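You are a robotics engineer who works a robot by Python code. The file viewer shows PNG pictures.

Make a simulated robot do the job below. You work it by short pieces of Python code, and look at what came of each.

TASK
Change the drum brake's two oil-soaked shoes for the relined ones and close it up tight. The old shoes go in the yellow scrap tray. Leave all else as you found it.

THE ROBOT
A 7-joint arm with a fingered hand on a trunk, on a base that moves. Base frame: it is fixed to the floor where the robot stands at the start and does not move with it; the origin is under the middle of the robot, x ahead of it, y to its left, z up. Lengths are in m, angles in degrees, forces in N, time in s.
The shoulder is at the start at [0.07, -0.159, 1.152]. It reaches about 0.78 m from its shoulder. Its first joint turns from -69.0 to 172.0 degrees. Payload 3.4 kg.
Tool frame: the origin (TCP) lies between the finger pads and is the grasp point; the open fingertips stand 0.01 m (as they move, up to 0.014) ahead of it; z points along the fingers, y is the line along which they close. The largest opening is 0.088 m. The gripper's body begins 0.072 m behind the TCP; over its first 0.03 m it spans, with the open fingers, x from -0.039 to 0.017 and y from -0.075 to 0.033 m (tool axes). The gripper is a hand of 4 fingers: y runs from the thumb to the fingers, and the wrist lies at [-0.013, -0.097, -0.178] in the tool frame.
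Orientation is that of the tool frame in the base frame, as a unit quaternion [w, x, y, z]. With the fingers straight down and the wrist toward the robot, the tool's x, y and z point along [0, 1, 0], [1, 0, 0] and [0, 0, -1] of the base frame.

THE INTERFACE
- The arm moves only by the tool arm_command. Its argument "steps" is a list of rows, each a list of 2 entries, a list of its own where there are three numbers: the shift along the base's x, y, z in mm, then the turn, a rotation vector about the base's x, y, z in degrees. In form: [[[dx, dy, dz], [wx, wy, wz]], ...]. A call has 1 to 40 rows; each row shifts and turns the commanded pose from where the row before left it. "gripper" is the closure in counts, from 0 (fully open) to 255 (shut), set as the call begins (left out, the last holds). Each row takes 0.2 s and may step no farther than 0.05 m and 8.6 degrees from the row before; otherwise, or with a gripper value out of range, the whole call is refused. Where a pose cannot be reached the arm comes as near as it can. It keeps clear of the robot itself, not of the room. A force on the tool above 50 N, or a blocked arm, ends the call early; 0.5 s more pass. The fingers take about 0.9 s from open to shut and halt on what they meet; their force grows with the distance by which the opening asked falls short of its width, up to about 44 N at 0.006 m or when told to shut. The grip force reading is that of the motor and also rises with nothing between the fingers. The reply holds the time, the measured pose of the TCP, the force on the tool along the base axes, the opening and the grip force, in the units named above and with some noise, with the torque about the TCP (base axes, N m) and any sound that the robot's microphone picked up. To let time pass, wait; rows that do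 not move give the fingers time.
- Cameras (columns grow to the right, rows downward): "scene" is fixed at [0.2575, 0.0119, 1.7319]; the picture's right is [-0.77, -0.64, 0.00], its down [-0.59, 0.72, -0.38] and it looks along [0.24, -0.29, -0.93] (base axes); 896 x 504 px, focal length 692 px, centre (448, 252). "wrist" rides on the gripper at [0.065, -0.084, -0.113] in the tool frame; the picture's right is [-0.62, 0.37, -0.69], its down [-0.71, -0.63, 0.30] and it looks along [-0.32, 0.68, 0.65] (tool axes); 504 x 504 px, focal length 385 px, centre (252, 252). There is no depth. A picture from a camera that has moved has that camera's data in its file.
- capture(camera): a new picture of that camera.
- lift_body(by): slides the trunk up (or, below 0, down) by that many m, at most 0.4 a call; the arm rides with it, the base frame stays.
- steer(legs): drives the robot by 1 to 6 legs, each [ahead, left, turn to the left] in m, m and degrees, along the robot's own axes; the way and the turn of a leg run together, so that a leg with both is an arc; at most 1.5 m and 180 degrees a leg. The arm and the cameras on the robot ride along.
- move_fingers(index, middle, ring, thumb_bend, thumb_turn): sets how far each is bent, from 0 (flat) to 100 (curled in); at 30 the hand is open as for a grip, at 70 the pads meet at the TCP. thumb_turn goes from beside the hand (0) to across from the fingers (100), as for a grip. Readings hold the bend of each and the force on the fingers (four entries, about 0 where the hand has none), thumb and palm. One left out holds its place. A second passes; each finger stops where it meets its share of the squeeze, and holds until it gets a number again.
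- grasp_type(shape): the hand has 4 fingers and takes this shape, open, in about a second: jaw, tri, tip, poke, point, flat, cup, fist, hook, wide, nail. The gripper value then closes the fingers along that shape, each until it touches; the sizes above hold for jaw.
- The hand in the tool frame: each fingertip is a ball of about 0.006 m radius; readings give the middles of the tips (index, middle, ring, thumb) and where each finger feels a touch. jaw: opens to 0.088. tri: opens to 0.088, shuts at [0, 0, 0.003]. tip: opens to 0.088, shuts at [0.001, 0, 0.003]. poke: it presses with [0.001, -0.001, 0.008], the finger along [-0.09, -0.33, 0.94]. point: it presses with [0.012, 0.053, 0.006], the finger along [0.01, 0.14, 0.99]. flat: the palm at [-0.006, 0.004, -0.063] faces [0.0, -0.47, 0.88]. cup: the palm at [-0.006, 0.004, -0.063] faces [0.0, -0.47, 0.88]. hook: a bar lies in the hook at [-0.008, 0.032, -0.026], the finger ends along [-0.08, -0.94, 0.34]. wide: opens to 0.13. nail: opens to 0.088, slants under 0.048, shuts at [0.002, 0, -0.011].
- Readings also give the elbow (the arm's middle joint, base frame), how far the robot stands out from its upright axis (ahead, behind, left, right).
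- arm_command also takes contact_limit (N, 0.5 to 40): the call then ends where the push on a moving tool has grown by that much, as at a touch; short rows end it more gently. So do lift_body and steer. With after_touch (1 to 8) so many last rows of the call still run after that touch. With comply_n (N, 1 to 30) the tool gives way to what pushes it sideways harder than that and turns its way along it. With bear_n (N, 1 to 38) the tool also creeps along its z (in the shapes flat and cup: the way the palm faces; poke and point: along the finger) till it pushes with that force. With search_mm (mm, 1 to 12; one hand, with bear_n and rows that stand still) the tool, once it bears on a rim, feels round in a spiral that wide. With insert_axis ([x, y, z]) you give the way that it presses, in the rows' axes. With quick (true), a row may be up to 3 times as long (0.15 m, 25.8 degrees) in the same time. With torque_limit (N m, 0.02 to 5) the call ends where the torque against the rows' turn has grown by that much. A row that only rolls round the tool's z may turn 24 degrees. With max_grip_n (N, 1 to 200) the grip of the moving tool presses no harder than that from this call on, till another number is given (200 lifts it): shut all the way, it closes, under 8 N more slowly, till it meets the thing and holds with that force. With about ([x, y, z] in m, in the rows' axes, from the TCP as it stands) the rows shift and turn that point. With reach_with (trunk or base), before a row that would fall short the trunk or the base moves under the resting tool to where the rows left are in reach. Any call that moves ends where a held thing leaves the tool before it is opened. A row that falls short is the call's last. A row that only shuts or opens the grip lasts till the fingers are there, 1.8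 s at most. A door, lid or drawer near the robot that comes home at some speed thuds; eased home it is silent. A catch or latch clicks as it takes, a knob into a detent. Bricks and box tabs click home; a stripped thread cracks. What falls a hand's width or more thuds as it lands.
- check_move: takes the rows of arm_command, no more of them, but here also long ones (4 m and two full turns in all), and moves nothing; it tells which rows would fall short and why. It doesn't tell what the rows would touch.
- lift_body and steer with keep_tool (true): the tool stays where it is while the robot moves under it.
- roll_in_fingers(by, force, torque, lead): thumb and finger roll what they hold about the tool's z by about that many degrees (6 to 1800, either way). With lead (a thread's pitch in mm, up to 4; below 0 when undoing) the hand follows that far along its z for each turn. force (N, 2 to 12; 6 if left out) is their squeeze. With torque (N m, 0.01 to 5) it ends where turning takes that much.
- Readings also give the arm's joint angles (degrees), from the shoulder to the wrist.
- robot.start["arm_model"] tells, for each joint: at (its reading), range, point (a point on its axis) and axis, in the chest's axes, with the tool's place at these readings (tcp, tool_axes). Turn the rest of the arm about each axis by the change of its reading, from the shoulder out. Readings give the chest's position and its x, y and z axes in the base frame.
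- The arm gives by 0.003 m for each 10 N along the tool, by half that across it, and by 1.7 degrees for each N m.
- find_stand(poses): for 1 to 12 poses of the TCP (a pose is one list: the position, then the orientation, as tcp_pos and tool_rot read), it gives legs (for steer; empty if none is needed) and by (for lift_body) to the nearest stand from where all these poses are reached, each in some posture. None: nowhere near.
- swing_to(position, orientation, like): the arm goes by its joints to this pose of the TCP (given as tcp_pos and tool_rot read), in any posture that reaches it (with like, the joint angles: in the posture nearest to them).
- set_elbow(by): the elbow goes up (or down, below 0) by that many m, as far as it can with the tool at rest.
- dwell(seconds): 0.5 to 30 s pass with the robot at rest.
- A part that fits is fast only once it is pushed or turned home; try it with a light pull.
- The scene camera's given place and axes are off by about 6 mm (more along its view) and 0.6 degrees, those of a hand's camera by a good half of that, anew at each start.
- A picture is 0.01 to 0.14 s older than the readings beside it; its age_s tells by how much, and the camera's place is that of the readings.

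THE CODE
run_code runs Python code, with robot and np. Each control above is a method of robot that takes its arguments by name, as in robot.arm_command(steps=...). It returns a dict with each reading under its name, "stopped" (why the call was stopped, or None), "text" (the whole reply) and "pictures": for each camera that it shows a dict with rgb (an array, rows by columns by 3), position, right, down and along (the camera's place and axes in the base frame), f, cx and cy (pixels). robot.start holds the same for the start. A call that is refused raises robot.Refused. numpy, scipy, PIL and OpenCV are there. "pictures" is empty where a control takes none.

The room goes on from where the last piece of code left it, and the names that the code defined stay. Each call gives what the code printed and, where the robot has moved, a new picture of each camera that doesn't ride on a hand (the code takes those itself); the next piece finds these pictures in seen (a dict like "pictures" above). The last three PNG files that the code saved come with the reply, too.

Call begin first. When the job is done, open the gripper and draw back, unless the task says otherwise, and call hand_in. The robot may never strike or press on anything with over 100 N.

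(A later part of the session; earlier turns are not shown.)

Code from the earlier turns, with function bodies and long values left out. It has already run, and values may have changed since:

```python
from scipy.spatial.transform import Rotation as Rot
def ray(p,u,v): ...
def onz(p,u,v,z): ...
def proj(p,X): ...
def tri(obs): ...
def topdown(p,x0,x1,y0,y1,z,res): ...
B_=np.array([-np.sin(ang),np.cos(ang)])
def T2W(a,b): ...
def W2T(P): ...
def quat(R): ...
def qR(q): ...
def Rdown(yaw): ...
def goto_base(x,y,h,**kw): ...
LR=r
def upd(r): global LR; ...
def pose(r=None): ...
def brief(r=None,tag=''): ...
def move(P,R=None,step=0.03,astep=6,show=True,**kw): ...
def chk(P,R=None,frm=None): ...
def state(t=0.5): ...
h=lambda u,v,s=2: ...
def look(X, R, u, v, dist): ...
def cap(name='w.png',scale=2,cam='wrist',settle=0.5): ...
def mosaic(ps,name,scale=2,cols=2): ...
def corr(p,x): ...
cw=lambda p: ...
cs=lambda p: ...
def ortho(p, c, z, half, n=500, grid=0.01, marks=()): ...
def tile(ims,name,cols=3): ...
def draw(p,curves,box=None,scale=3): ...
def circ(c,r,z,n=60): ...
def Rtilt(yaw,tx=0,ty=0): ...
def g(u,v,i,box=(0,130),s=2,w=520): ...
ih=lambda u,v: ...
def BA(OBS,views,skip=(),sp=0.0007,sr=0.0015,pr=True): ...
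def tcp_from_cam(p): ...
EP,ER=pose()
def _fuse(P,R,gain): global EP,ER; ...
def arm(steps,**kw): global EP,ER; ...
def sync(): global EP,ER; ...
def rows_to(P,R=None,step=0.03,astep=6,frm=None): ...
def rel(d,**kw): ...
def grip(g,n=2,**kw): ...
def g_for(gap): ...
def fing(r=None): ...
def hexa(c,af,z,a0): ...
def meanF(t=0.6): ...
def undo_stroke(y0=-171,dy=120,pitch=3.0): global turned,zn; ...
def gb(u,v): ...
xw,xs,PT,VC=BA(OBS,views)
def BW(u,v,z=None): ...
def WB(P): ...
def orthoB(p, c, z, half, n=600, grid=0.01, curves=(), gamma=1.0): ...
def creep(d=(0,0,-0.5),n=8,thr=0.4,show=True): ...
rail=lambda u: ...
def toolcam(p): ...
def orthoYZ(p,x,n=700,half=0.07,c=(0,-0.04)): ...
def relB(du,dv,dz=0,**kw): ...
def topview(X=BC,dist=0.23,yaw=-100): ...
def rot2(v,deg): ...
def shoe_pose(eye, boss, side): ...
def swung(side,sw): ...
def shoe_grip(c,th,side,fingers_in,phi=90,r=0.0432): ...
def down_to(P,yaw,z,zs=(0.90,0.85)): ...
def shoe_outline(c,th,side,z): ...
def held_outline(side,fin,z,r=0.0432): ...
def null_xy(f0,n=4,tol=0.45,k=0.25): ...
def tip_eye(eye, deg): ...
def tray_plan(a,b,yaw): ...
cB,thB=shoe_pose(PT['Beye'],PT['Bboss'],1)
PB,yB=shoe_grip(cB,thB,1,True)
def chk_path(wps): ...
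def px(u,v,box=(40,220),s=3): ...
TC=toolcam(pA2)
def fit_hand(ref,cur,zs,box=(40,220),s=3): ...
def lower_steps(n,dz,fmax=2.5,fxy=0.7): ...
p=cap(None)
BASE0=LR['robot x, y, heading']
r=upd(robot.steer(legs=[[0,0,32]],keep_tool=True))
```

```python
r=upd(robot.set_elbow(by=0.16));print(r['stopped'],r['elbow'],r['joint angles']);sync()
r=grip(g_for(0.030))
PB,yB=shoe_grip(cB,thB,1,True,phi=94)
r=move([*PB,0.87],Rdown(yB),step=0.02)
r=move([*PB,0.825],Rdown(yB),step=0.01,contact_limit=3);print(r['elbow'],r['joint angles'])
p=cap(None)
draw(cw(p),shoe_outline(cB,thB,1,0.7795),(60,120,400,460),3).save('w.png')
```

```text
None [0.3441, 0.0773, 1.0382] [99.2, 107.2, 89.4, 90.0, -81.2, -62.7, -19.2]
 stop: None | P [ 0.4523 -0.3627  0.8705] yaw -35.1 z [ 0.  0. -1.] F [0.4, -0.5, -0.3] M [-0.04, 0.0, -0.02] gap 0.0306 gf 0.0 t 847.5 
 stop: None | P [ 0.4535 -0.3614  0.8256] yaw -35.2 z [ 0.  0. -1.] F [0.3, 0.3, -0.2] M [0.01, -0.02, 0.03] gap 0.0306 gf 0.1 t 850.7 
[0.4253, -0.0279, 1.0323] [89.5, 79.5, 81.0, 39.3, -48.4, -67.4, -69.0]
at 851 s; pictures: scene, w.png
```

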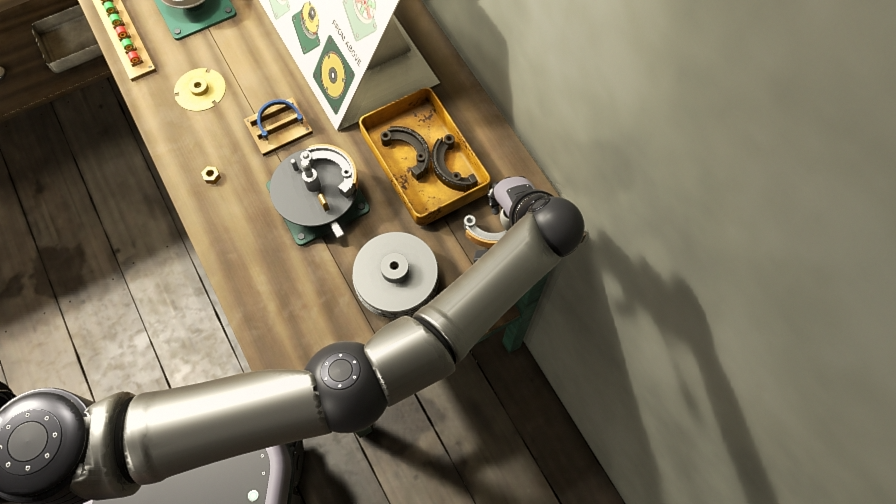

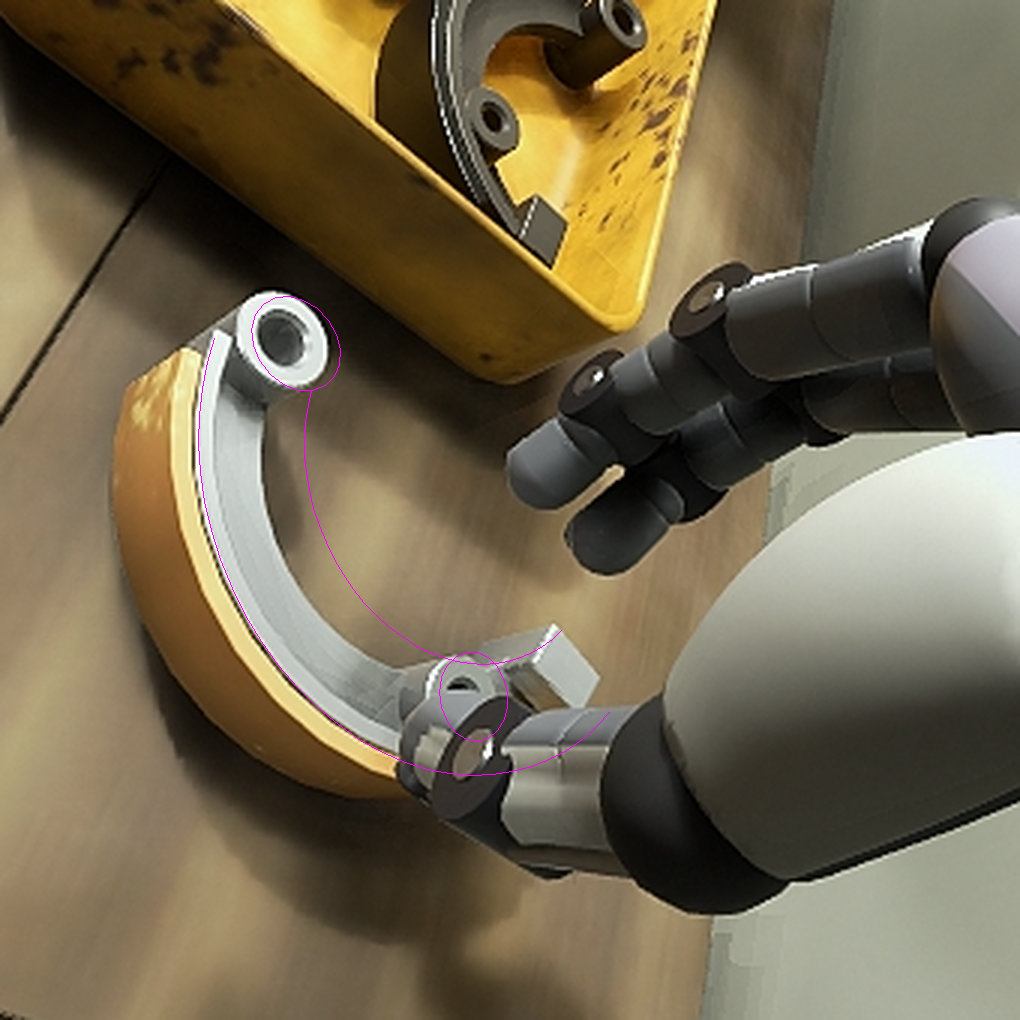

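```python
e=onz(cw(p),*px(283,339,(60,120)),0.7795);b=onz(cw(p),*px(463,689,(60,120)),0.7795);print(e-PT['Beye'],b-PT['Bboss'],np.linalg.norm(e-b))
cB2,thB2=shoe_pose(e,b,1);PB,yB=shoe_grip(cB2,thB2,1,True,phi=94,r=0.0437);print(PB,yB)
RB=Rtilt(yB,0,0)@Rot.from_rotvec([-2,0,0],degrees=True).as_matrix();print('thumb z vs fingers z',(RB@[0,-.014,0])[2],(RB@[0,.014,0])[2])
r=move([*PB,0.79],RB,step=0.005,contact_limit=2.5)
if not r['stopped']: r=move([*PB,0.7735],RB,step=0.001,contact_limit=2.5)
fing();f0=meanF(1)
pB_open=cap(None)
tile([draw(cw(q),[],(120,150,340,420),3) for q in (pB_open,)],'w.png',3)
```

```text
[-0.0002  0.0026  0.0005] [0.0011 0.0025 0.0004] 0.06660464620474085
[ 0.4535 -0.3601] -34.72849371700727
thumb z vs fingers z -0.0004885929538350136 0.0004885929538350136
 stop: None | P [ 0.4548 -0.3612  0.7905] yaw -34.8 z [ 0.024 -0.019 -1.   ] F [-0.5, 0.2, -0.1] M [0.01, 0.05, 0.0] gap 0.0306 gf 0.0 t 853.4 
 stop: None | P [ 0.4531 -0.3608  0.7744] yaw -34.8 z [ 0.024 -0.019 -1.   ] F [-0.4, -0.2, 1.1] M [-0.02, 0.0, 0.0] gap 0.0306 gf 0.0 t 857.2 
   gap 0.0306 gf 0.0 ff [0.0, 0.0, 0.0, 0.0, 0.1, 0.0] tips [[0.007, 0.0216, 0.0033], [-0.007, 0.0221, 0.0032], [-0.0206, -0.0063, -0.0459], [0.0001, -0.0211, 0.0016]] touch None
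at 859 s; pictures: scene, w.png
```

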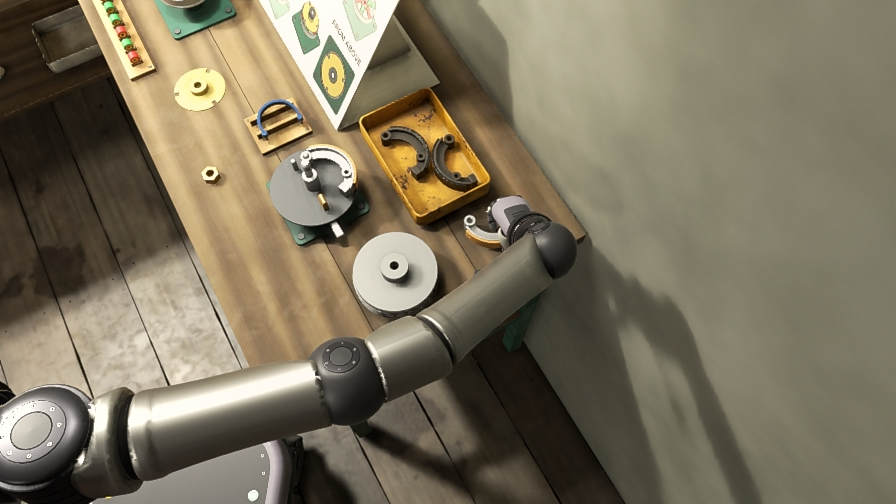

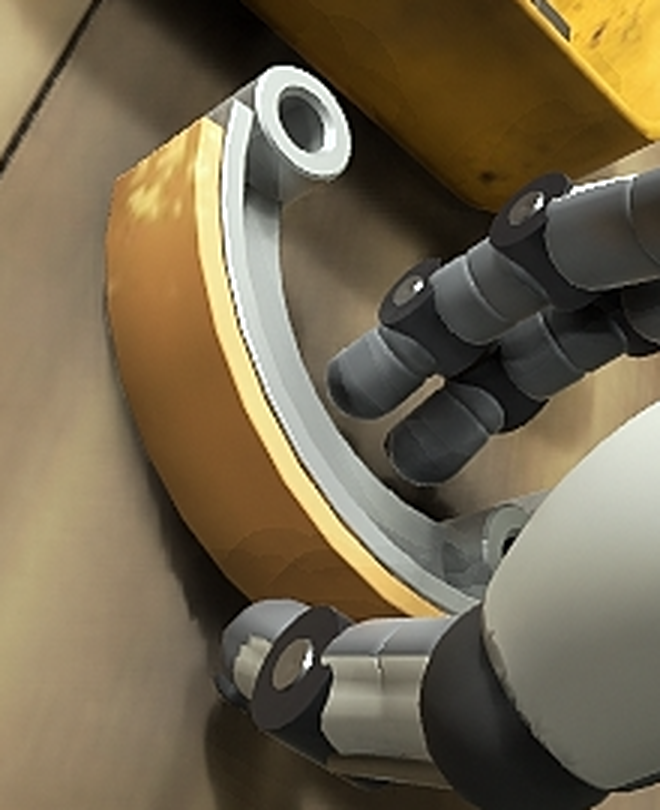

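```python
RB_pick=ER.copy()
r=arm([[[0,0,-0.5],[0,0,0]]])
r=grip(255,n=4,max_grip_n=15);r=state(1.0);fing();print(meanF()-f0)
pB0=cap(None)
r=rel([0,0,8],step=0.001);r=rel([0,0,30],step=0.005);fing();print(meanF()-f0)
pB1=cap(None)
tile([draw(cw(q),[],(120,150,340,420),3) for q in (pB0,pB1)],'w.png',3)
```

```text
gap 0.0169 gf 16.0 ff [6.2, 6.7, 0.0, 0.0, 12.8, 0.0] tips [[0.007, 0.0135, 0.0031], [-0.0069, 0.0129, 0.0035], [-0.0216, -0.004, -0.0543], [0.0005, -0.0155, 0.0025]] touch [[0.0086, 0.0097, 0.0024], [-0.008, 0.0093, 0.0031], None, [-0.0003, -0.0119, 0.0025]]
[ 0.23 -0.34 -0.27]
 stop: None | P [ 0.4543 -0.3608  0.7806] yaw -34.8 z [ 0.024 -0.019 -1.   ] F [0.1, 0.0, -1.5] M [0.04, -0.03, 0.0] gap 0.0166 gf 14.5 t 866.0 
 stop: None | P [ 0.4525 -0.361   0.8112] yaw -34.8 z [ 0.024 -0.019 -1.   ] F [-1.0, 0.6, -0.6] M [-0.03, 0.03, -0.02] gap 0.0155 gf 15.5 t 867.7 
   gap 0.0155 gf 15.5 ff [6.1, 7.1, 0.0, 0.0, 12.8, 0.0] tips [[0.007, 0.0135, 0.0031], [-0.0079, 0.0128, 0.0034], [-0.0217, -0.0031, -0.0546], [-0.0013, -0.0137, 0.0014]] touch [[0.0073, 0.0093, 0.0028], [-0.0095, 0.0084, 0.0034], None, [-0.0004, -0.0123, 0.0024]]
[-0.24  0.17 -0.76]
at 869 s; pictures: scene, w.png
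```

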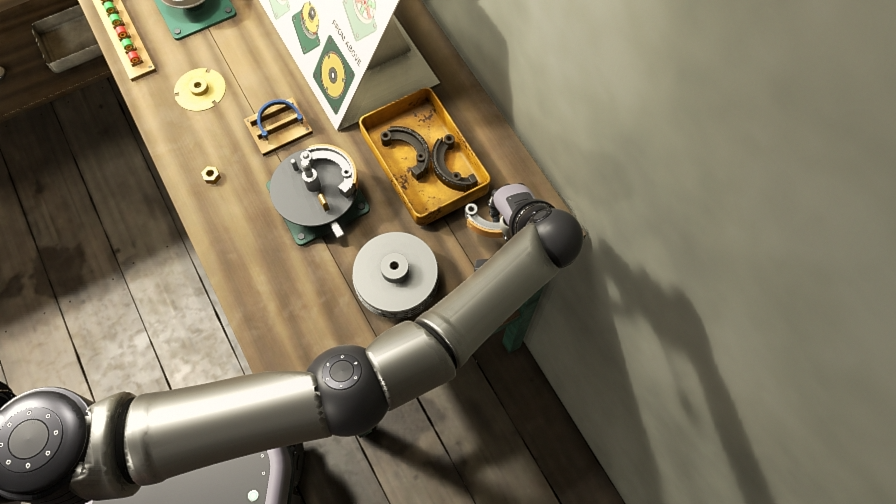

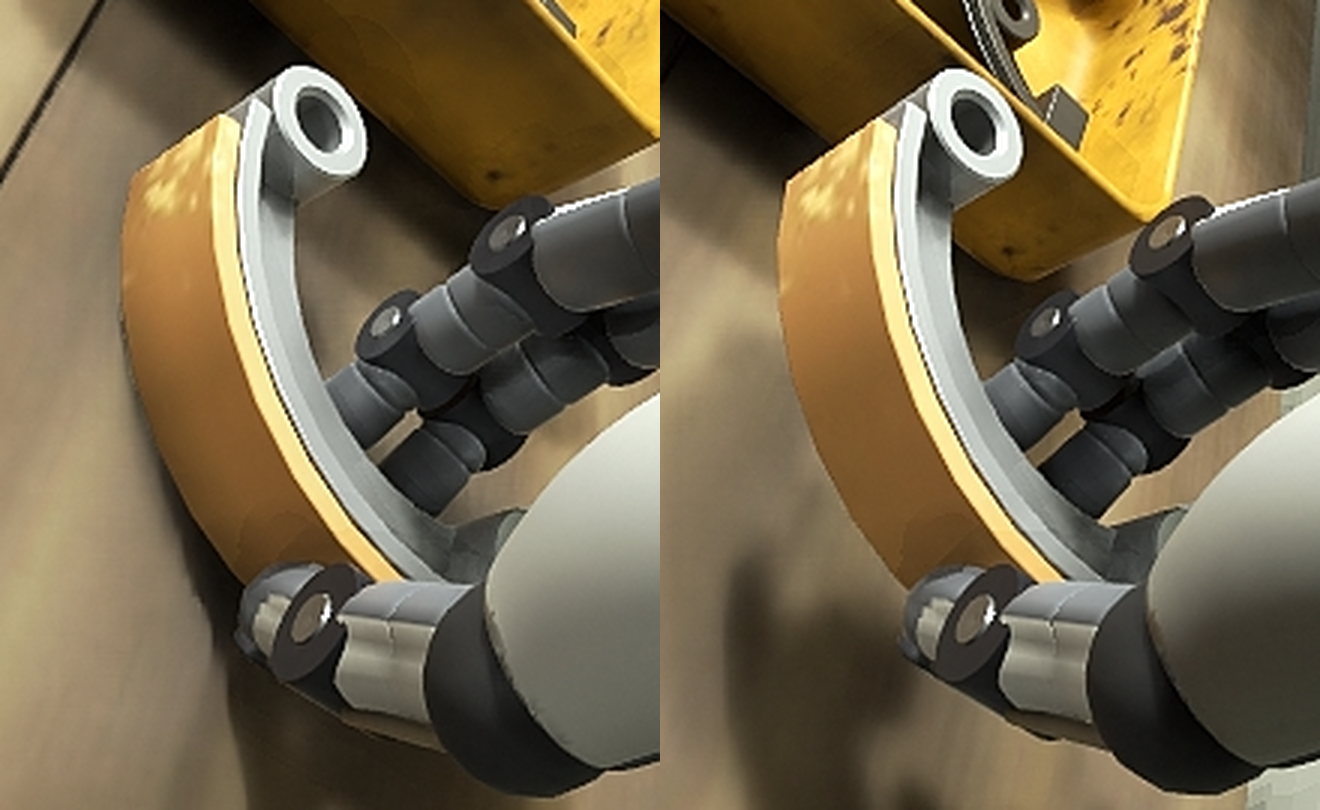

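```python
Rrel=Rdown(yB).T@RB
r=rel([0,0,100],step=0.015)
r=move([0.50,-0.24,0.92],Rdown(-75)@Rrel,step=0.015,astep=4);print(r['joint angles'],r['elbow'])
r=upd(robot.steer(legs=[[0,0,-56.5]],keep_tool=True));sync();brief();print(r['robot x, y, heading'],r['joint angles'],r['elbow']);fing()
```

```text
stop: None | P [ 0.4533 -0.3612  0.9126] yaw -34.8 z [ 0.024 -0.019 -1.   ] F [0.2, -0.1, -1.2] M [0.02, -0.01, 0.0] gap 0.0154 gf 15.3 t 870.9 
 stop: None | P [ 0.5009 -0.2411  0.9185] yaw -75.1 z [ 0.013 -0.035 -0.999] F [-0.3, 0.1, -0.5] M [0.03, 0.02, -0.02] gap 0.0156 gf 15.7 t 874.1 
[106.6, 113.7, 91.2, 112.3, -102.3, -70.5, 19.0] [0.3339, 0.1038, 1.0071]
 stop: None | P [ 0.5085 -0.2415  0.9189] yaw -74.5 z [ 0.013 -0.035 -0.999] F [0.3, -0.1, 0.4] M [0.04, 0.01, -0.03] gap 0.015 gf 15.3 t 882.5 
[0.692, 0.3417, -110.9] [99.4, 24.4, 87.6, 76.8, -94.2, -56.1, 19.7] [0.3396, 0.1187, 1.0744]
   gap 0.015 gf 15.3 ff [7.0, 7.3, 0.1, 0.0, 13.7, 0.1] tips [[0.0084, 0.0128, 0.003], [-0.0079, 0.0122, 0.0031], [-0.0217, -0.0031, -0.0546], [-0.0002, -0.0151, 0.0025]] touch [[0.0075, 0.0088, 0.0026], [-0.01, 0.0093, 0.0033], None, [-0.0006, -0.0121, 0.0019]]
at 882 s; pictures: scene
```

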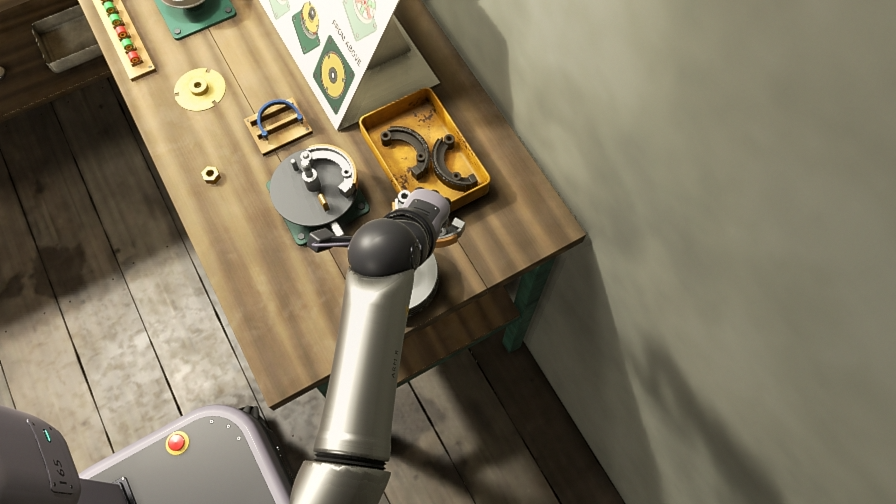

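```python
r=move([0.52,-0.10,0.925],Rdown(-111)@Rrel,step=0.015,astep=4)
r=upd(robot.steer(legs=[[0,0.25,0]]));sync();brief();print(r['robot x, y, heading'],W2T(r['robot x, y, heading']),r['joint angles'],r['elbow']);fing()
PF2,yF2=shoe_grip(*swung(1,26),1,True,phi=94,r=0.0437);print(WB(PF2),yF2)
RF=Rdown(yF2)@Rrel
r=move([*PF2,0.91],RF,step=0.015,astep=4)
r=move([*PF2,0.868],RF,step=0.008,contact_limit=2.5);print(r['joint angles'],r['elbow'])
pB2=cap(None)
tile([draw(cw(q),[],(120,150,340,420),3) for q in (pB0,pB2)],'w.png',3)
```

```text
stop: None | P [ 0.5188 -0.099   0.9243] yaw -111.0 z [-0.009 -0.029 -1.   ] F [-0.6, 0.4, -0.5] M [0.03, -0.05, -0.01] gap 0.0158 gf 14.5 t 885.7 
 stop: None | P [ 0.7522 -0.1869  0.9251] yaw -111.0 z [-0.007 -0.029 -1.   ] F [0.3, 0.3, -1.3] M [0.02, -0.05, 0.02] gap 0.0153 gf 14.6 t 887.6 
[0.9216, 0.2514, -110.6] [0.2691 0.3276] [111.1, 35.6, 81.4, 119.2, -112.0, -81.1, 86.6] [0.5328, 0.0801, 1.1182]
   gap 0.0153 gf 14.6 ff [6.5, 7.0, 0.1, 0.0, 13.6, 0.1] tips [[0.0068, 0.0137, 0.0032], [-0.0075, 0.0125, 0.003], [-0.0217, -0.0031, -0.0546], [0.0001, -0.0145, 0.0024]] touch [[0.007, 0.0091, 0.003], [-0.0079, 0.0083, 0.0025], None, [0.0002, -0.0119, 0.0016]]
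[0.0157 0.0585] -133
 stop: None | P [ 0.7545 -0.1917  0.9106] yaw -133.0 z [-0.027 -0.024 -0.999] F [0.8, -0.1, -0.8] M [0.01, 0.0, 0.02] gap 0.0153 gf 14.6 t 889.2 
 stop: None | P [ 0.7539 -0.1893  0.8693] yaw -132.9 z [-0.025 -0.025 -0.999] F [-0.4, 0.3, -1.6] M [0.05, -0.01, -0.03] gap 0.015 gf 14.7 t 891.4 
[107.2, 25.9, 74.8, 115.3, -115.8, -91.0, 112.2] [0.5676, 0.0386, 1.1058]
at 892 s; pictures: scene, w.png
```

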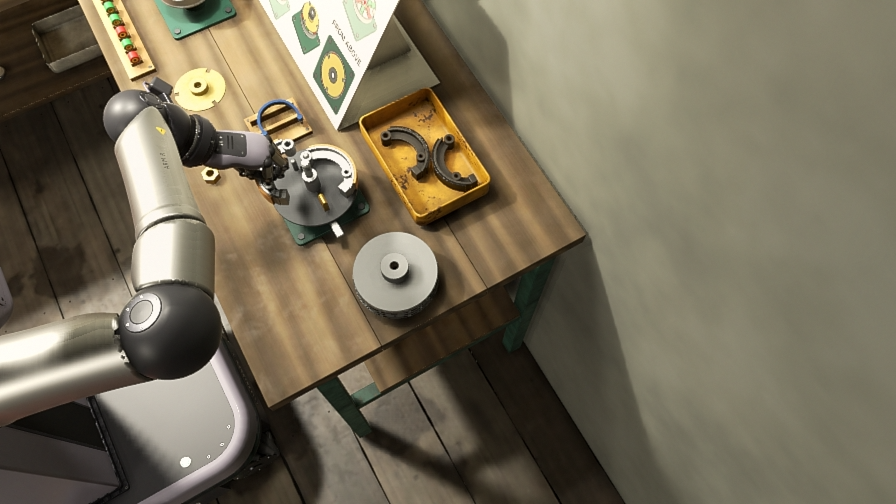

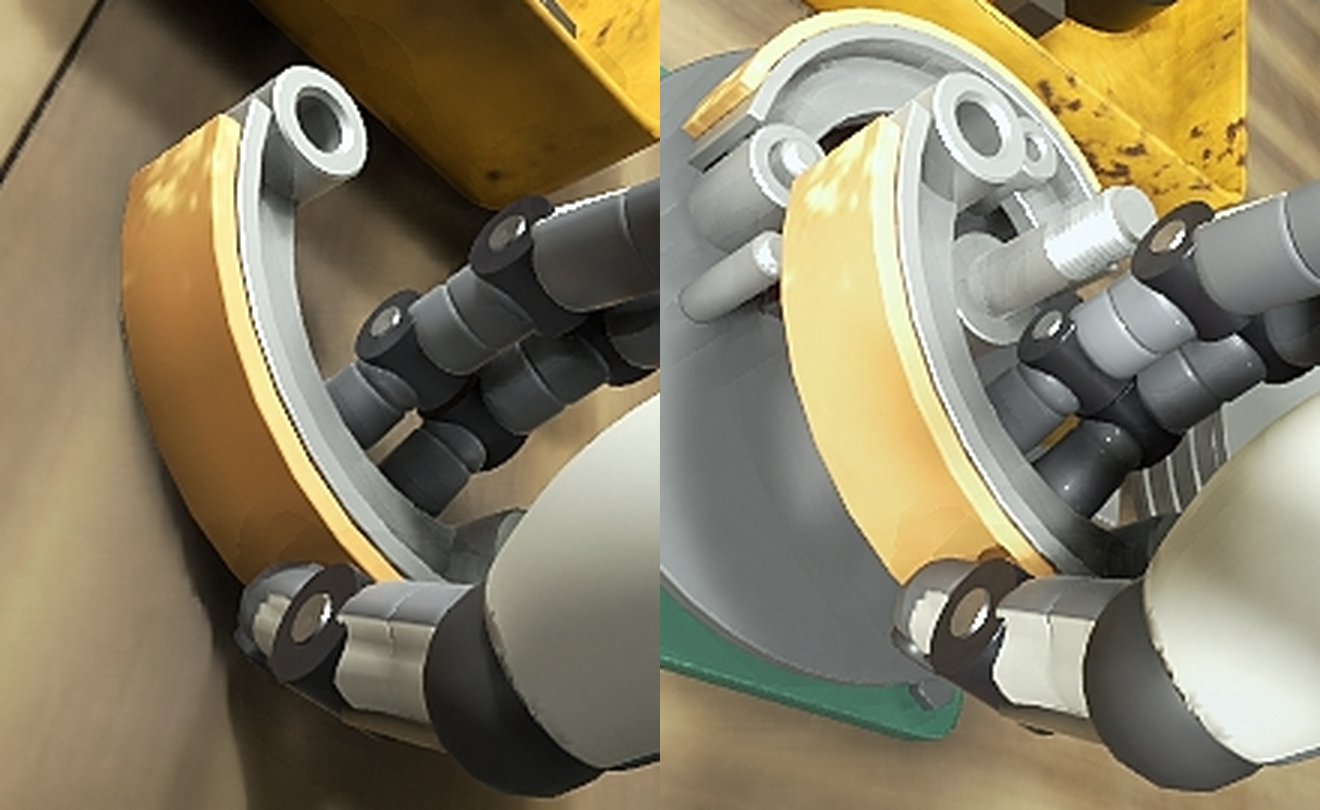

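```python
bx=(120,150)
P0,R0=tcp_from_cam(pB0);e0=R0.T@(onz(cw(pB0),*px(320,122,bx),0.7795)-P0);print(e0,P0)
eye_t=onz(TC,*px(322,128,bx),e0[2]+0.0005);eye_b=eye_t+Rrel.T@[0,0,0.02];print(eye_t,eye_b)
def show_eye(p,box,s=5):
    P,R=tcp_from_cam(p);q=cw(p);eb=P+R@eye_b;et=P+R@eye_t
    print('eye bottom',eb)
    return draw(q,[circ(eb,0.0085,eb[2]),circ(et,0.0085,et[2]),circ(eb,0.0025,0.8265),circ(eb,0.004,0.803)],box,s),eb
im,eb=show_eye(pB2,(100,150,280,290),6);im.save('w.png')
```

```text
[ 0.0382  0.0381 -0.0057] [ 0.4522 -0.3621  0.7727]
[ 0.0373  0.0382 -0.0052] [0.0373 0.0375 0.0148]
eye bottom [ 0.7551 -0.2427  0.8536]
at 892 s; pictures: w.png
```

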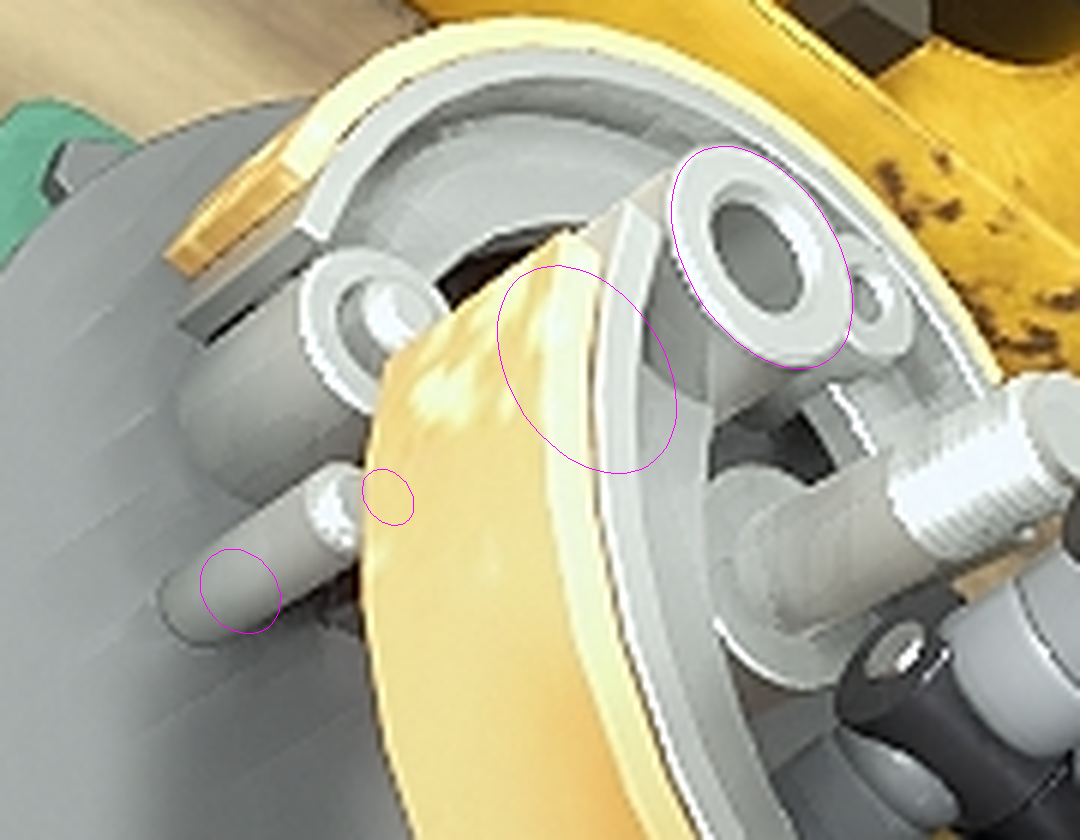

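```python
bb=(100,150)
for n,uv,z in (('base',(199,603),0.802),('top',(360,500),0.8253),('pinR',(400,311),0.8253)):
    X=onz(cw(pB2),*px(*uv,bb,6),z);print(n,X,(X-eb)[:2]*1000)
print(PT['pinF'],PT['pinR'])
pin=(onz(cw(pB2),*px(199,603,bb,6),0.802)+onz(cw(pB2),*px(360,500,bb,6),0.8253))/2
d=(pin-eb)[:2]*1000
r=arm([[[float(d[0]),float(d[1]),-4],[0,0,0]]])
p=cap(None);im,eb=show_eye(p,(100,150,280,290),6);im.save('w.png')
```

```text
base [ 0.7587 -0.2414  0.802 ] [3.6027 1.2163]
top [ 0.757  -0.2425  0.8253] [1.9406 0.1135]
pinR [ 0.7508 -0.2613  0.8253] [ -4.2318 -18.6505]
[ 0.7575 -0.2423  0.8255] [ 0.75   -0.2619  0.8251]
eye bottom [ 0.7584 -0.2418  0.8503]
at 893 s; pictures: scene, w.png
```

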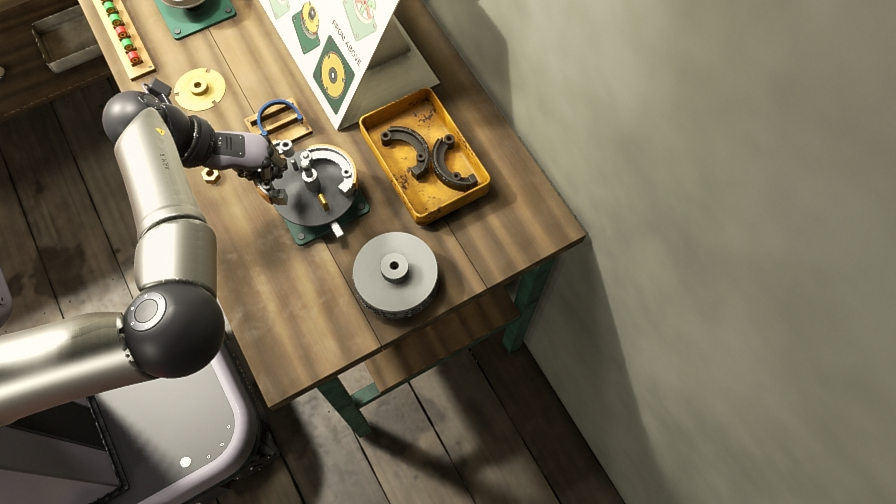

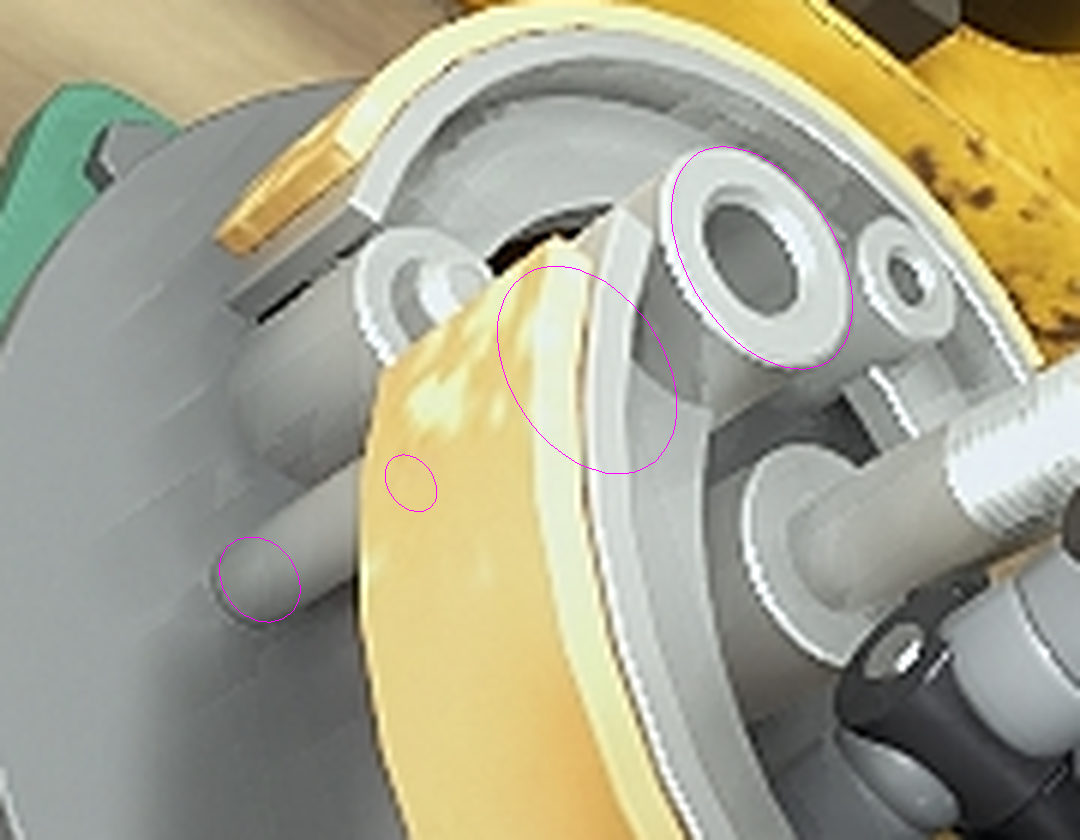

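```python
f0=meanF(1.5)
r=arm([[[0,0,-2.0],[0,0,0]]]*9,contact_limit=2);print(r['stopped'],meanF()-f0)
st=lower_steps(12,1.5)
p=cap(None)
tile([draw(cw(q),[],(100,130,340,420),3) for q in (p,)],'a.png',3)
```

```text
None [ 0.36 -0.1  -0.3 ]
0.8451 [0.1  0.23 0.2 ] [7.1, 7.2, 0.1, 0.1, 13.7, 0.1]
0.8436 [ 0.47 -0.14 -0.31] [6.5, 7.2, 0.0, 0.1, 12.8, 0.0]
0.8421 [ 0.3   0.04 -0.17] [6.5, 7.3, 0.1, 0.1, 12.8, 0.0]
0.8400 [ 0.22 -0.18  0.11] [5.4, 7.5, 0.0, 0.1, 13.1, 0.0]
0.8384 [-0.08 -0.18 -0.21] [6.8, 7.1, 0.0, 0.0, 13.4, 0.0]
0.8365 [ 0.21  0.12 -0.27] [6.8, 7.8, 0.0, 0.0, 13.9, 0.1]
0.8353 [ 0.23 -0.45  0.53] [6.7, 7.9, 0.0, 0.0, 13.8, 0.1]
0.8338 [-0.64 -0.62  1.06] [7.0, 8.7, 0.0, 0.1, 13.8, 0.0]
   null [-0.73 -0.61  0.51]
   null [-0.44 -0.76  0.58]
0.8325 [ 0.32 -0.77  0.97] [6.7, 7.8, 0.0, 0.0, 13.8, 0.0]
   null [ 0.29 -0.67  0.92]
   null [ 0.53 -0.89  1.05]
0.8311 [-0.21 -2.43  0.08] [6.7, 8.7, 0.1, 0.1, 13.6, 0.0]
   null [ 0.17 -2.48  0.15]
   null [ 0.07 -0.1  -0.1 ]
0.8295 [ 0.09  0.32 -0.1 ] [6.6, 7.0, 0.0, 0.0, 13.3, 0.1]
0.8274 [-0.08 -0.32  0.  ] [6.6, 6.9, 0.1, 0.0, 13.2, 0.0]
at 922 s; pictures: scene, a.png
```

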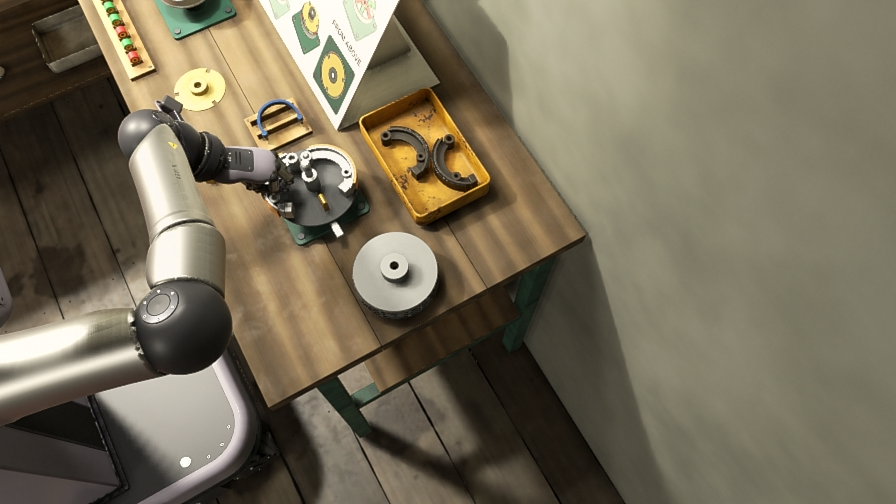

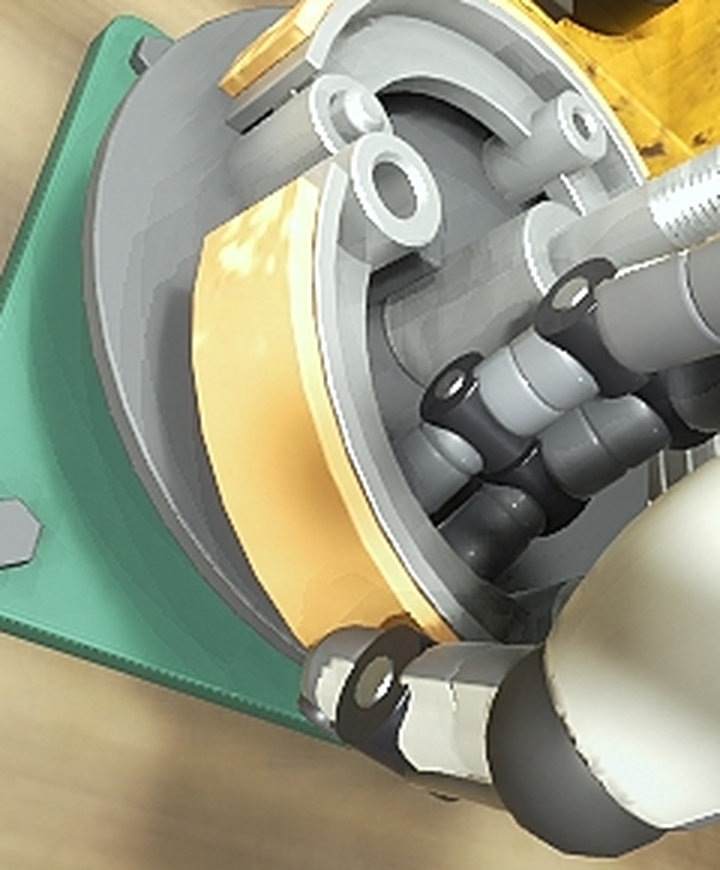

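```python
st=lower_steps(10,1.35,fmax=1.6)
p=cap(None);fing()
tile([draw(cw(q),[],(100,130,340,420),3) for q in (p,)],'a.png',3)
```

```text
0.8259 [ 0.28 -0.74 -0.07] [6.6, 7.1, 0.0, 0.0, 13.0, 0.0]
   null [ 0.23 -0.93 -0.07]
   null [-0.2  -0.02 -0.05]
0.8246 [-0.37 -0.07 -0.08] [6.2, 7.1, 0.0, 0.0, 13.1, 0.0]
0.8228 [-0.1   0.26  0.01] [5.4, 7.1, 0.0, 0.0, 12.5, 0.0]
0.8213 [0.17 0.17 0.2 ] [5.4, 7.1, 0.0, 0.0, 12.6, 0.1]
0.8196 [-0.05 -0.41  0.3 ] [5.5, 7.3, 0.1, 0.0, 12.7, 0.0]
0.8186 [ 0.44 -0.22 -0.33] [5.4, 7.3, 0.0, 0.1, 12.7, 0.1]
0.8171 [ 0.47 -0.25  0.  ] [5.6, 7.4, 0.0, 0.0, 12.9, 0.0]
0.8161 [ 0.45 -1.03  0.22] [6.8, 8.9, 0.0, 0.0, 14.2, 0.1]
   null [0.41 0.01 0.01]
0.8151 [-0.73  0.2   2.22] [6.1, 8.2, 0.0, 0.1, 13.2, 0.0]
   null [-0.74  0.29  1.61]
   null [-0.14  0.23  1.9 ]
   gap 0.017 gf 14.9 ff [6.8, 7.9, 0.0, 0.1, 13.2, 0.1] tips [[0.0071, 0.0137, 0.0033], [-0.0085, 0.0124, 0.0023], [-0.0217, -0.0031, -0.0546], [-0.0003, -0.0148, 0.0016]] touch [[0.0081, 0.01, 0.0029], [-0.0085, 0.0094, 0.0028], None, [-0.001, -0.0121, 0.0013]]
at 940 s; pictures: scene, a.png
```

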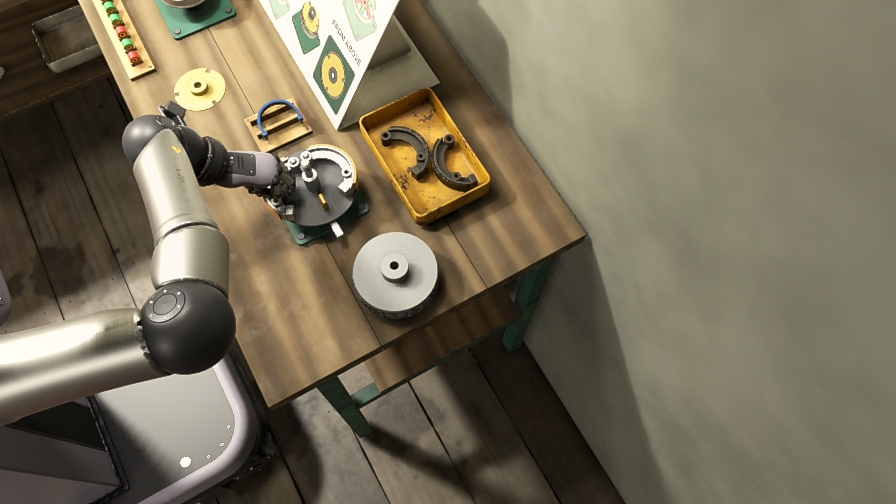

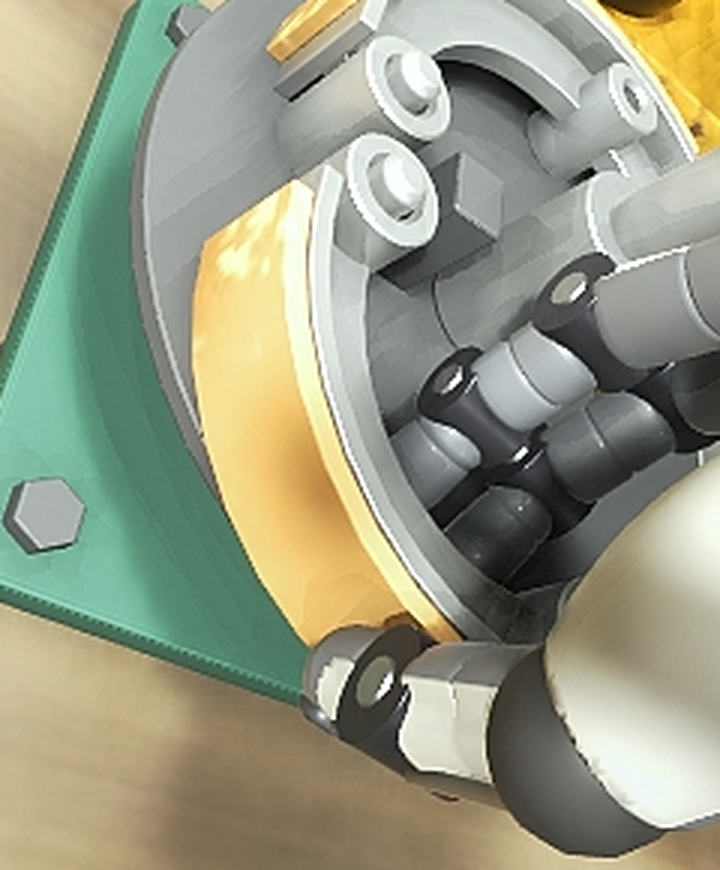

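```python
r=grip(g_for(0.027));fing()
r=rel([0,0,25],step=0.003,contact_limit=3)
r=rel([0,0,60],step=0.015)
r=upd(robot.lift_body(by=0.08,keep_tool=True));sync();print(r['stopped'],r['joint angles'],r['elbow'])
r=grip(238,max_grip_n=200)
r=move(BW(-0.008,0.100,0.89),Rdown(-111))
r=move(BW(-0.008,0.100,0.8225),Rdown(-111),step=0.008,contact_limit=2.5)
f0=meanF(1)
r=move(BW(-0.008,0.076,0.8225),None,step=0.002,contact_limit=3);fing()
for i in range(12):
    r=relB(0,-1,show=False);f=meanF()-f0;print(WB(EP),f,LR['finger forces'])
    if f[:2]@B_>2.5: break
p=cap(None)
tile([draw(cw(q),[],(100,100,400,420),3) for q in (p,)],'a.png',3)
```

```text
gap 0.0275 gf 0.1 ff [0.1, 0.0, 0.0, 0.0, 0.0, 0.0] tips [[0.0065, 0.0192, 0.0026], [-0.0079, 0.0185, 0.0032], [-0.021, -0.005, -0.0471], [0.0001, -0.0197, 0.0014]] touch None
 stop: None | P [ 0.757  -0.19    0.8386] yaw -132.8 z [-0.027 -0.026 -0.999] F [0.2, -0.4, 0.3] M [-0.02, 0.0, -0.02] gap 0.0275 gf 0.1 t 944.5 
 stop: None | P [ 0.7562 -0.1888  0.8997] yaw -132.8 z [-0.027 -0.026 -0.999] F [-0.4, -0.5, 0.0] M [0.01, -0.02, 0.0] gap 0.0275 gf 0.1 t 946.0 
None [102.5, 24.7, 71.5, 114.9, -121.3, -89.2, 115.6] [0.5696, 0.0308, 1.1546]
 stop: None | P [ 0.7454 -0.1424  0.8926] yaw -110.7 z [ 0.001 -0.006 -1.   ] F [-0.1, 0.3, 0.8] M [0.0, -0.01, 0.0] gap 0.0049 gf 0.0 t 951.0 
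 stop: None | P [ 0.7452 -0.1434  0.8237] yaw -110.7 z [ 0.001 -0.006 -1.   ] F [0.4, 0.0, -0.1] M [0.0, 0.0, -0.04] gap 0.0049 gf 0.0 t 954.2 
 stop: stopped in row 5: the force on the tool changed by as much as was asked; the commanded pose now lies on the row's line, as far along as the tool got | P [ 0.743  -0.1485  0.8245] yaw -110.9 z [ 0.001 -0.006 -1.   ] F [-0.7, 1.4, 2.5] M [-0.07, 0.05, -0.03] gap 0.0055 gf 0.0 t 956.8 
   gap 0.0055 gf 0.0 ff [0.0, 3.1, 0.0, 0.0, 0.0, 0.1] tips [[0.0061, 0.0089, 0.0027], [-0.0078, 0.0082, 0.0029], [-0.0207, -0.0062, -0.046], [-0.0002, -0.0094, 0.0033]] touch [None, [-0.006, 0.0218, 0.0026], None, None]
[-0.008   0.0921] [-0.03  2.54  3.35] [0.0, 4.2, 0.0, 0.1, 0.0, 0.0]
[-0.008   0.0915] [0.47 2.31 3.47] [0.0, 4.2, 0.1, 0.1, 0.1, 0.0]
[-0.0085  0.0909] [-0.22  3.7   3.39] [0.0, 4.3, 0.0, 0.1, 0.0, 0.0]
at 961 s; pictures: scene, a.png
```

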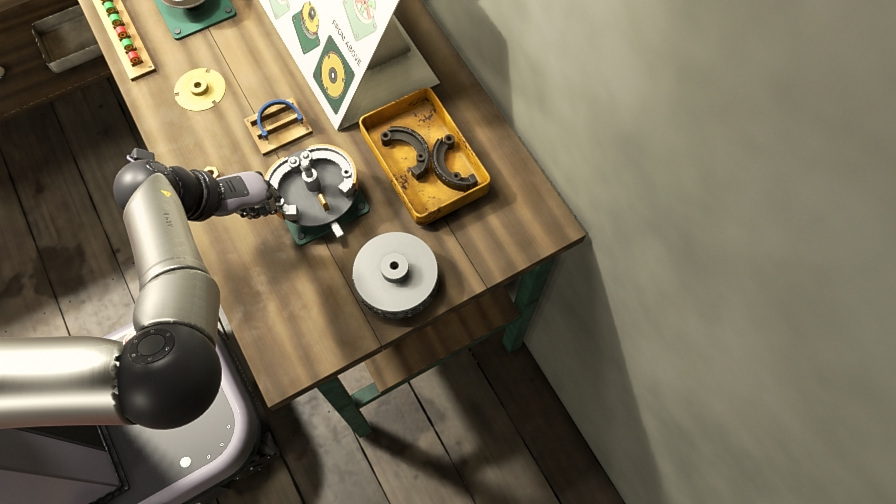

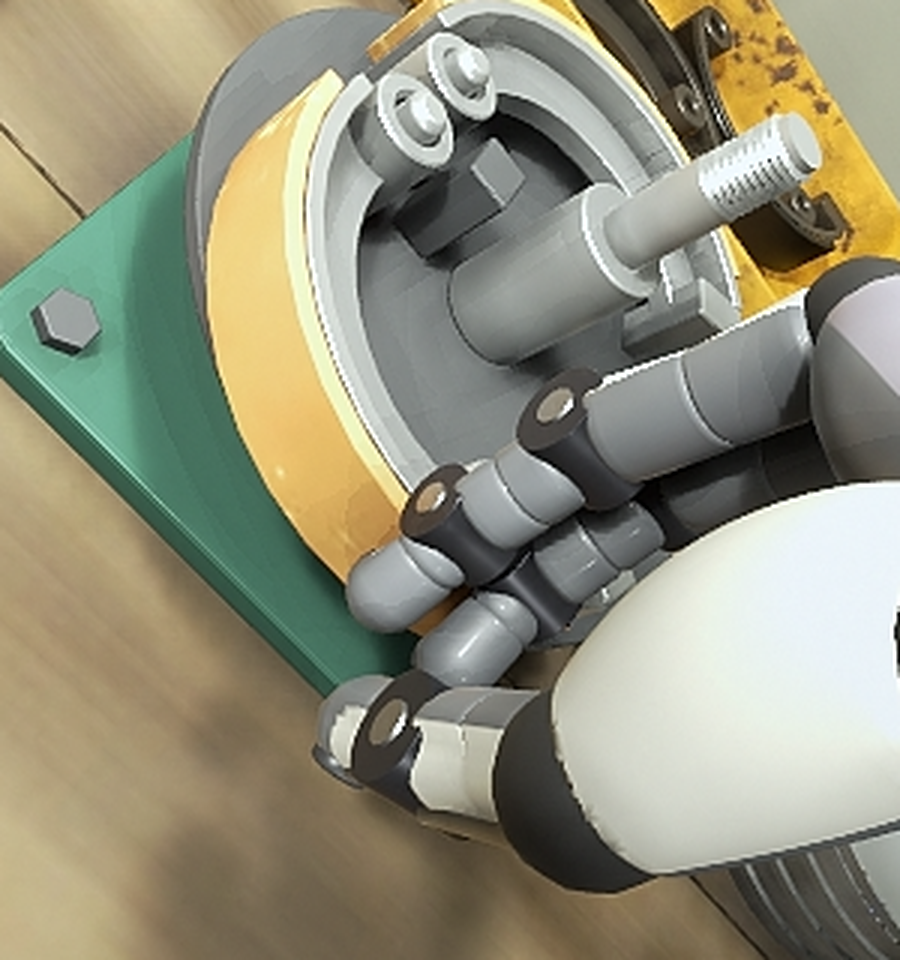

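```python
r=relB(0,8,4,step=0.003)
r=rel([0,0,70],step=0.015)
r=upd(robot.grasp_type(shape='jaw'));r=grip(235)
r=move(BW(-0.016,0.108,0.90),Rdown(-21),astep=6);print(r['joint angles'],r['elbow'])
r=move(BW(-0.016,0.108,0.819),Rdown(-21),step=0.008,contact_limit=2.5);fing()
f0=meanF(1)
def push_v(sign,n,step=2.0,fmax=2.5):
    for i in range(n):
        d=sign*step*B_/2;r=arm([[[float(d[0]),float(d[1]),0],[0,0,0]]]*2);f=meanF()-f0
        print(WB(EP),f,LR['finger forces'],[t for t in (LR.get('touch') or []) if t])
        if np.linalg.norm(f)>fmax: return True
push_v(-1,16)
p=cap(None)
tile([draw(cw(q),[],(0,0,504,504),2) for q in (p,)],'a.png',3)
```

```text
stop: None | P [ 0.7465 -0.1438  0.8285] yaw -111.0 z [ 0.     0.002 -1.   ] F [0.1, 0.1, 0.9] M [-0.01, 0.0, 0.01] gap 0.0056 gf 0.1 t 962.2 
 stop: None | P [ 0.7445 -0.1441  0.8977] yaw -110.8 z [ 0.     0.002 -1.   ] F [0.3, 0.7, -0.4] M [0.04, -0.03, 0.02] gap 0.0049 gf 0.0 t 964.4 
 stop: None | P [ 0.7427 -0.1315  0.9003] yaw -21.3 z [-0.001  0.002 -1.   ] F [-0.2, 0.1, 0.0] M [-0.01, 0.0, 0.02] gap 0.0071 gf 0.0 t 971.1 
[103.3, 51.0, 68.9, 112.3, -61.8, -46.6, -42.2] [0.4921, 0.1334, 1.1434]
 stop: None | P [ 0.7407 -0.1303  0.817 ] yaw -21.3 z [ 0.001 -0.002 -1.   ] F [0.1, -0.3, 0.9] M [0.02, 0.02, 0.02] gap 0.0071 gf 0.0 t 974.9 
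   gap 0.0071 gf 0.0 ff [0.1, 0.0, 0.0, 0.0, 0.0, 0.0] tips [[0.0056, 0.0088, 0.0028], [-0.009, 0.0086, 0.0026], [-0.0227, 0.0102, 0.0004], [-0.0001, -0.01, 0.003]] touch None
[-0.0164  0.1063] [-0.05 -0.29 -0.11] [0.0, 0.0, 0.0, 0.0, 0.1, 0.0] []
[-0.0158  0.104 ] [-0.24  0.38  0.02] [0.0, 0.0, 0.1, 0.0, 0.1, 0.0] []
[-0.016  0.102] [-0.42  0.41  0.53] [0.0, 0.1, 0.5, 0.0, 0.0, 0.0] [[-0.028, 0.0211, -0.0061]]
[-0.0163  0.1002] [-0.32  1.06  0.2 ] [0.0, 0.1, 0.9, 0.0, 0.0, 0.0] [[-0.029, 0.0179, -0.0055]]
[-0.0165  0.0985] [-0.14  1.35  0.5 ] [0.0, 0.0, 1.7, 0.0, 0.1, 0.1] [[-0.0279, 0.0171, -0.0058]]
[-0.0165  0.0967] [-0.22  0.77  0.46] [0.0, 0.2, 1.0, 0.0, 0.0, 0.1] [[-0.0291, 0.0207, -0.0059]]
[-0.0164  0.0945] [-0.21  0.16  0.33] [0.0, 0.0, 0.2, 0.0, 0.1, 0.0] []
[-0.0167  0.0928] [0.04 1.75 1.07] [0.0, 0.0, 1.8, 0.0, 0.0, 0.0] [[-0.0295, 0.0195, -0.005]]
[-0.017   0.0906] [0.02 2.67 1.3 ] [0.0, 0.1, 2.8, 0.0, 0.1, 0.0] [[-0.0278, 0.0168, -0.0063]]
at 990 s; pictures: scene, a.png
```

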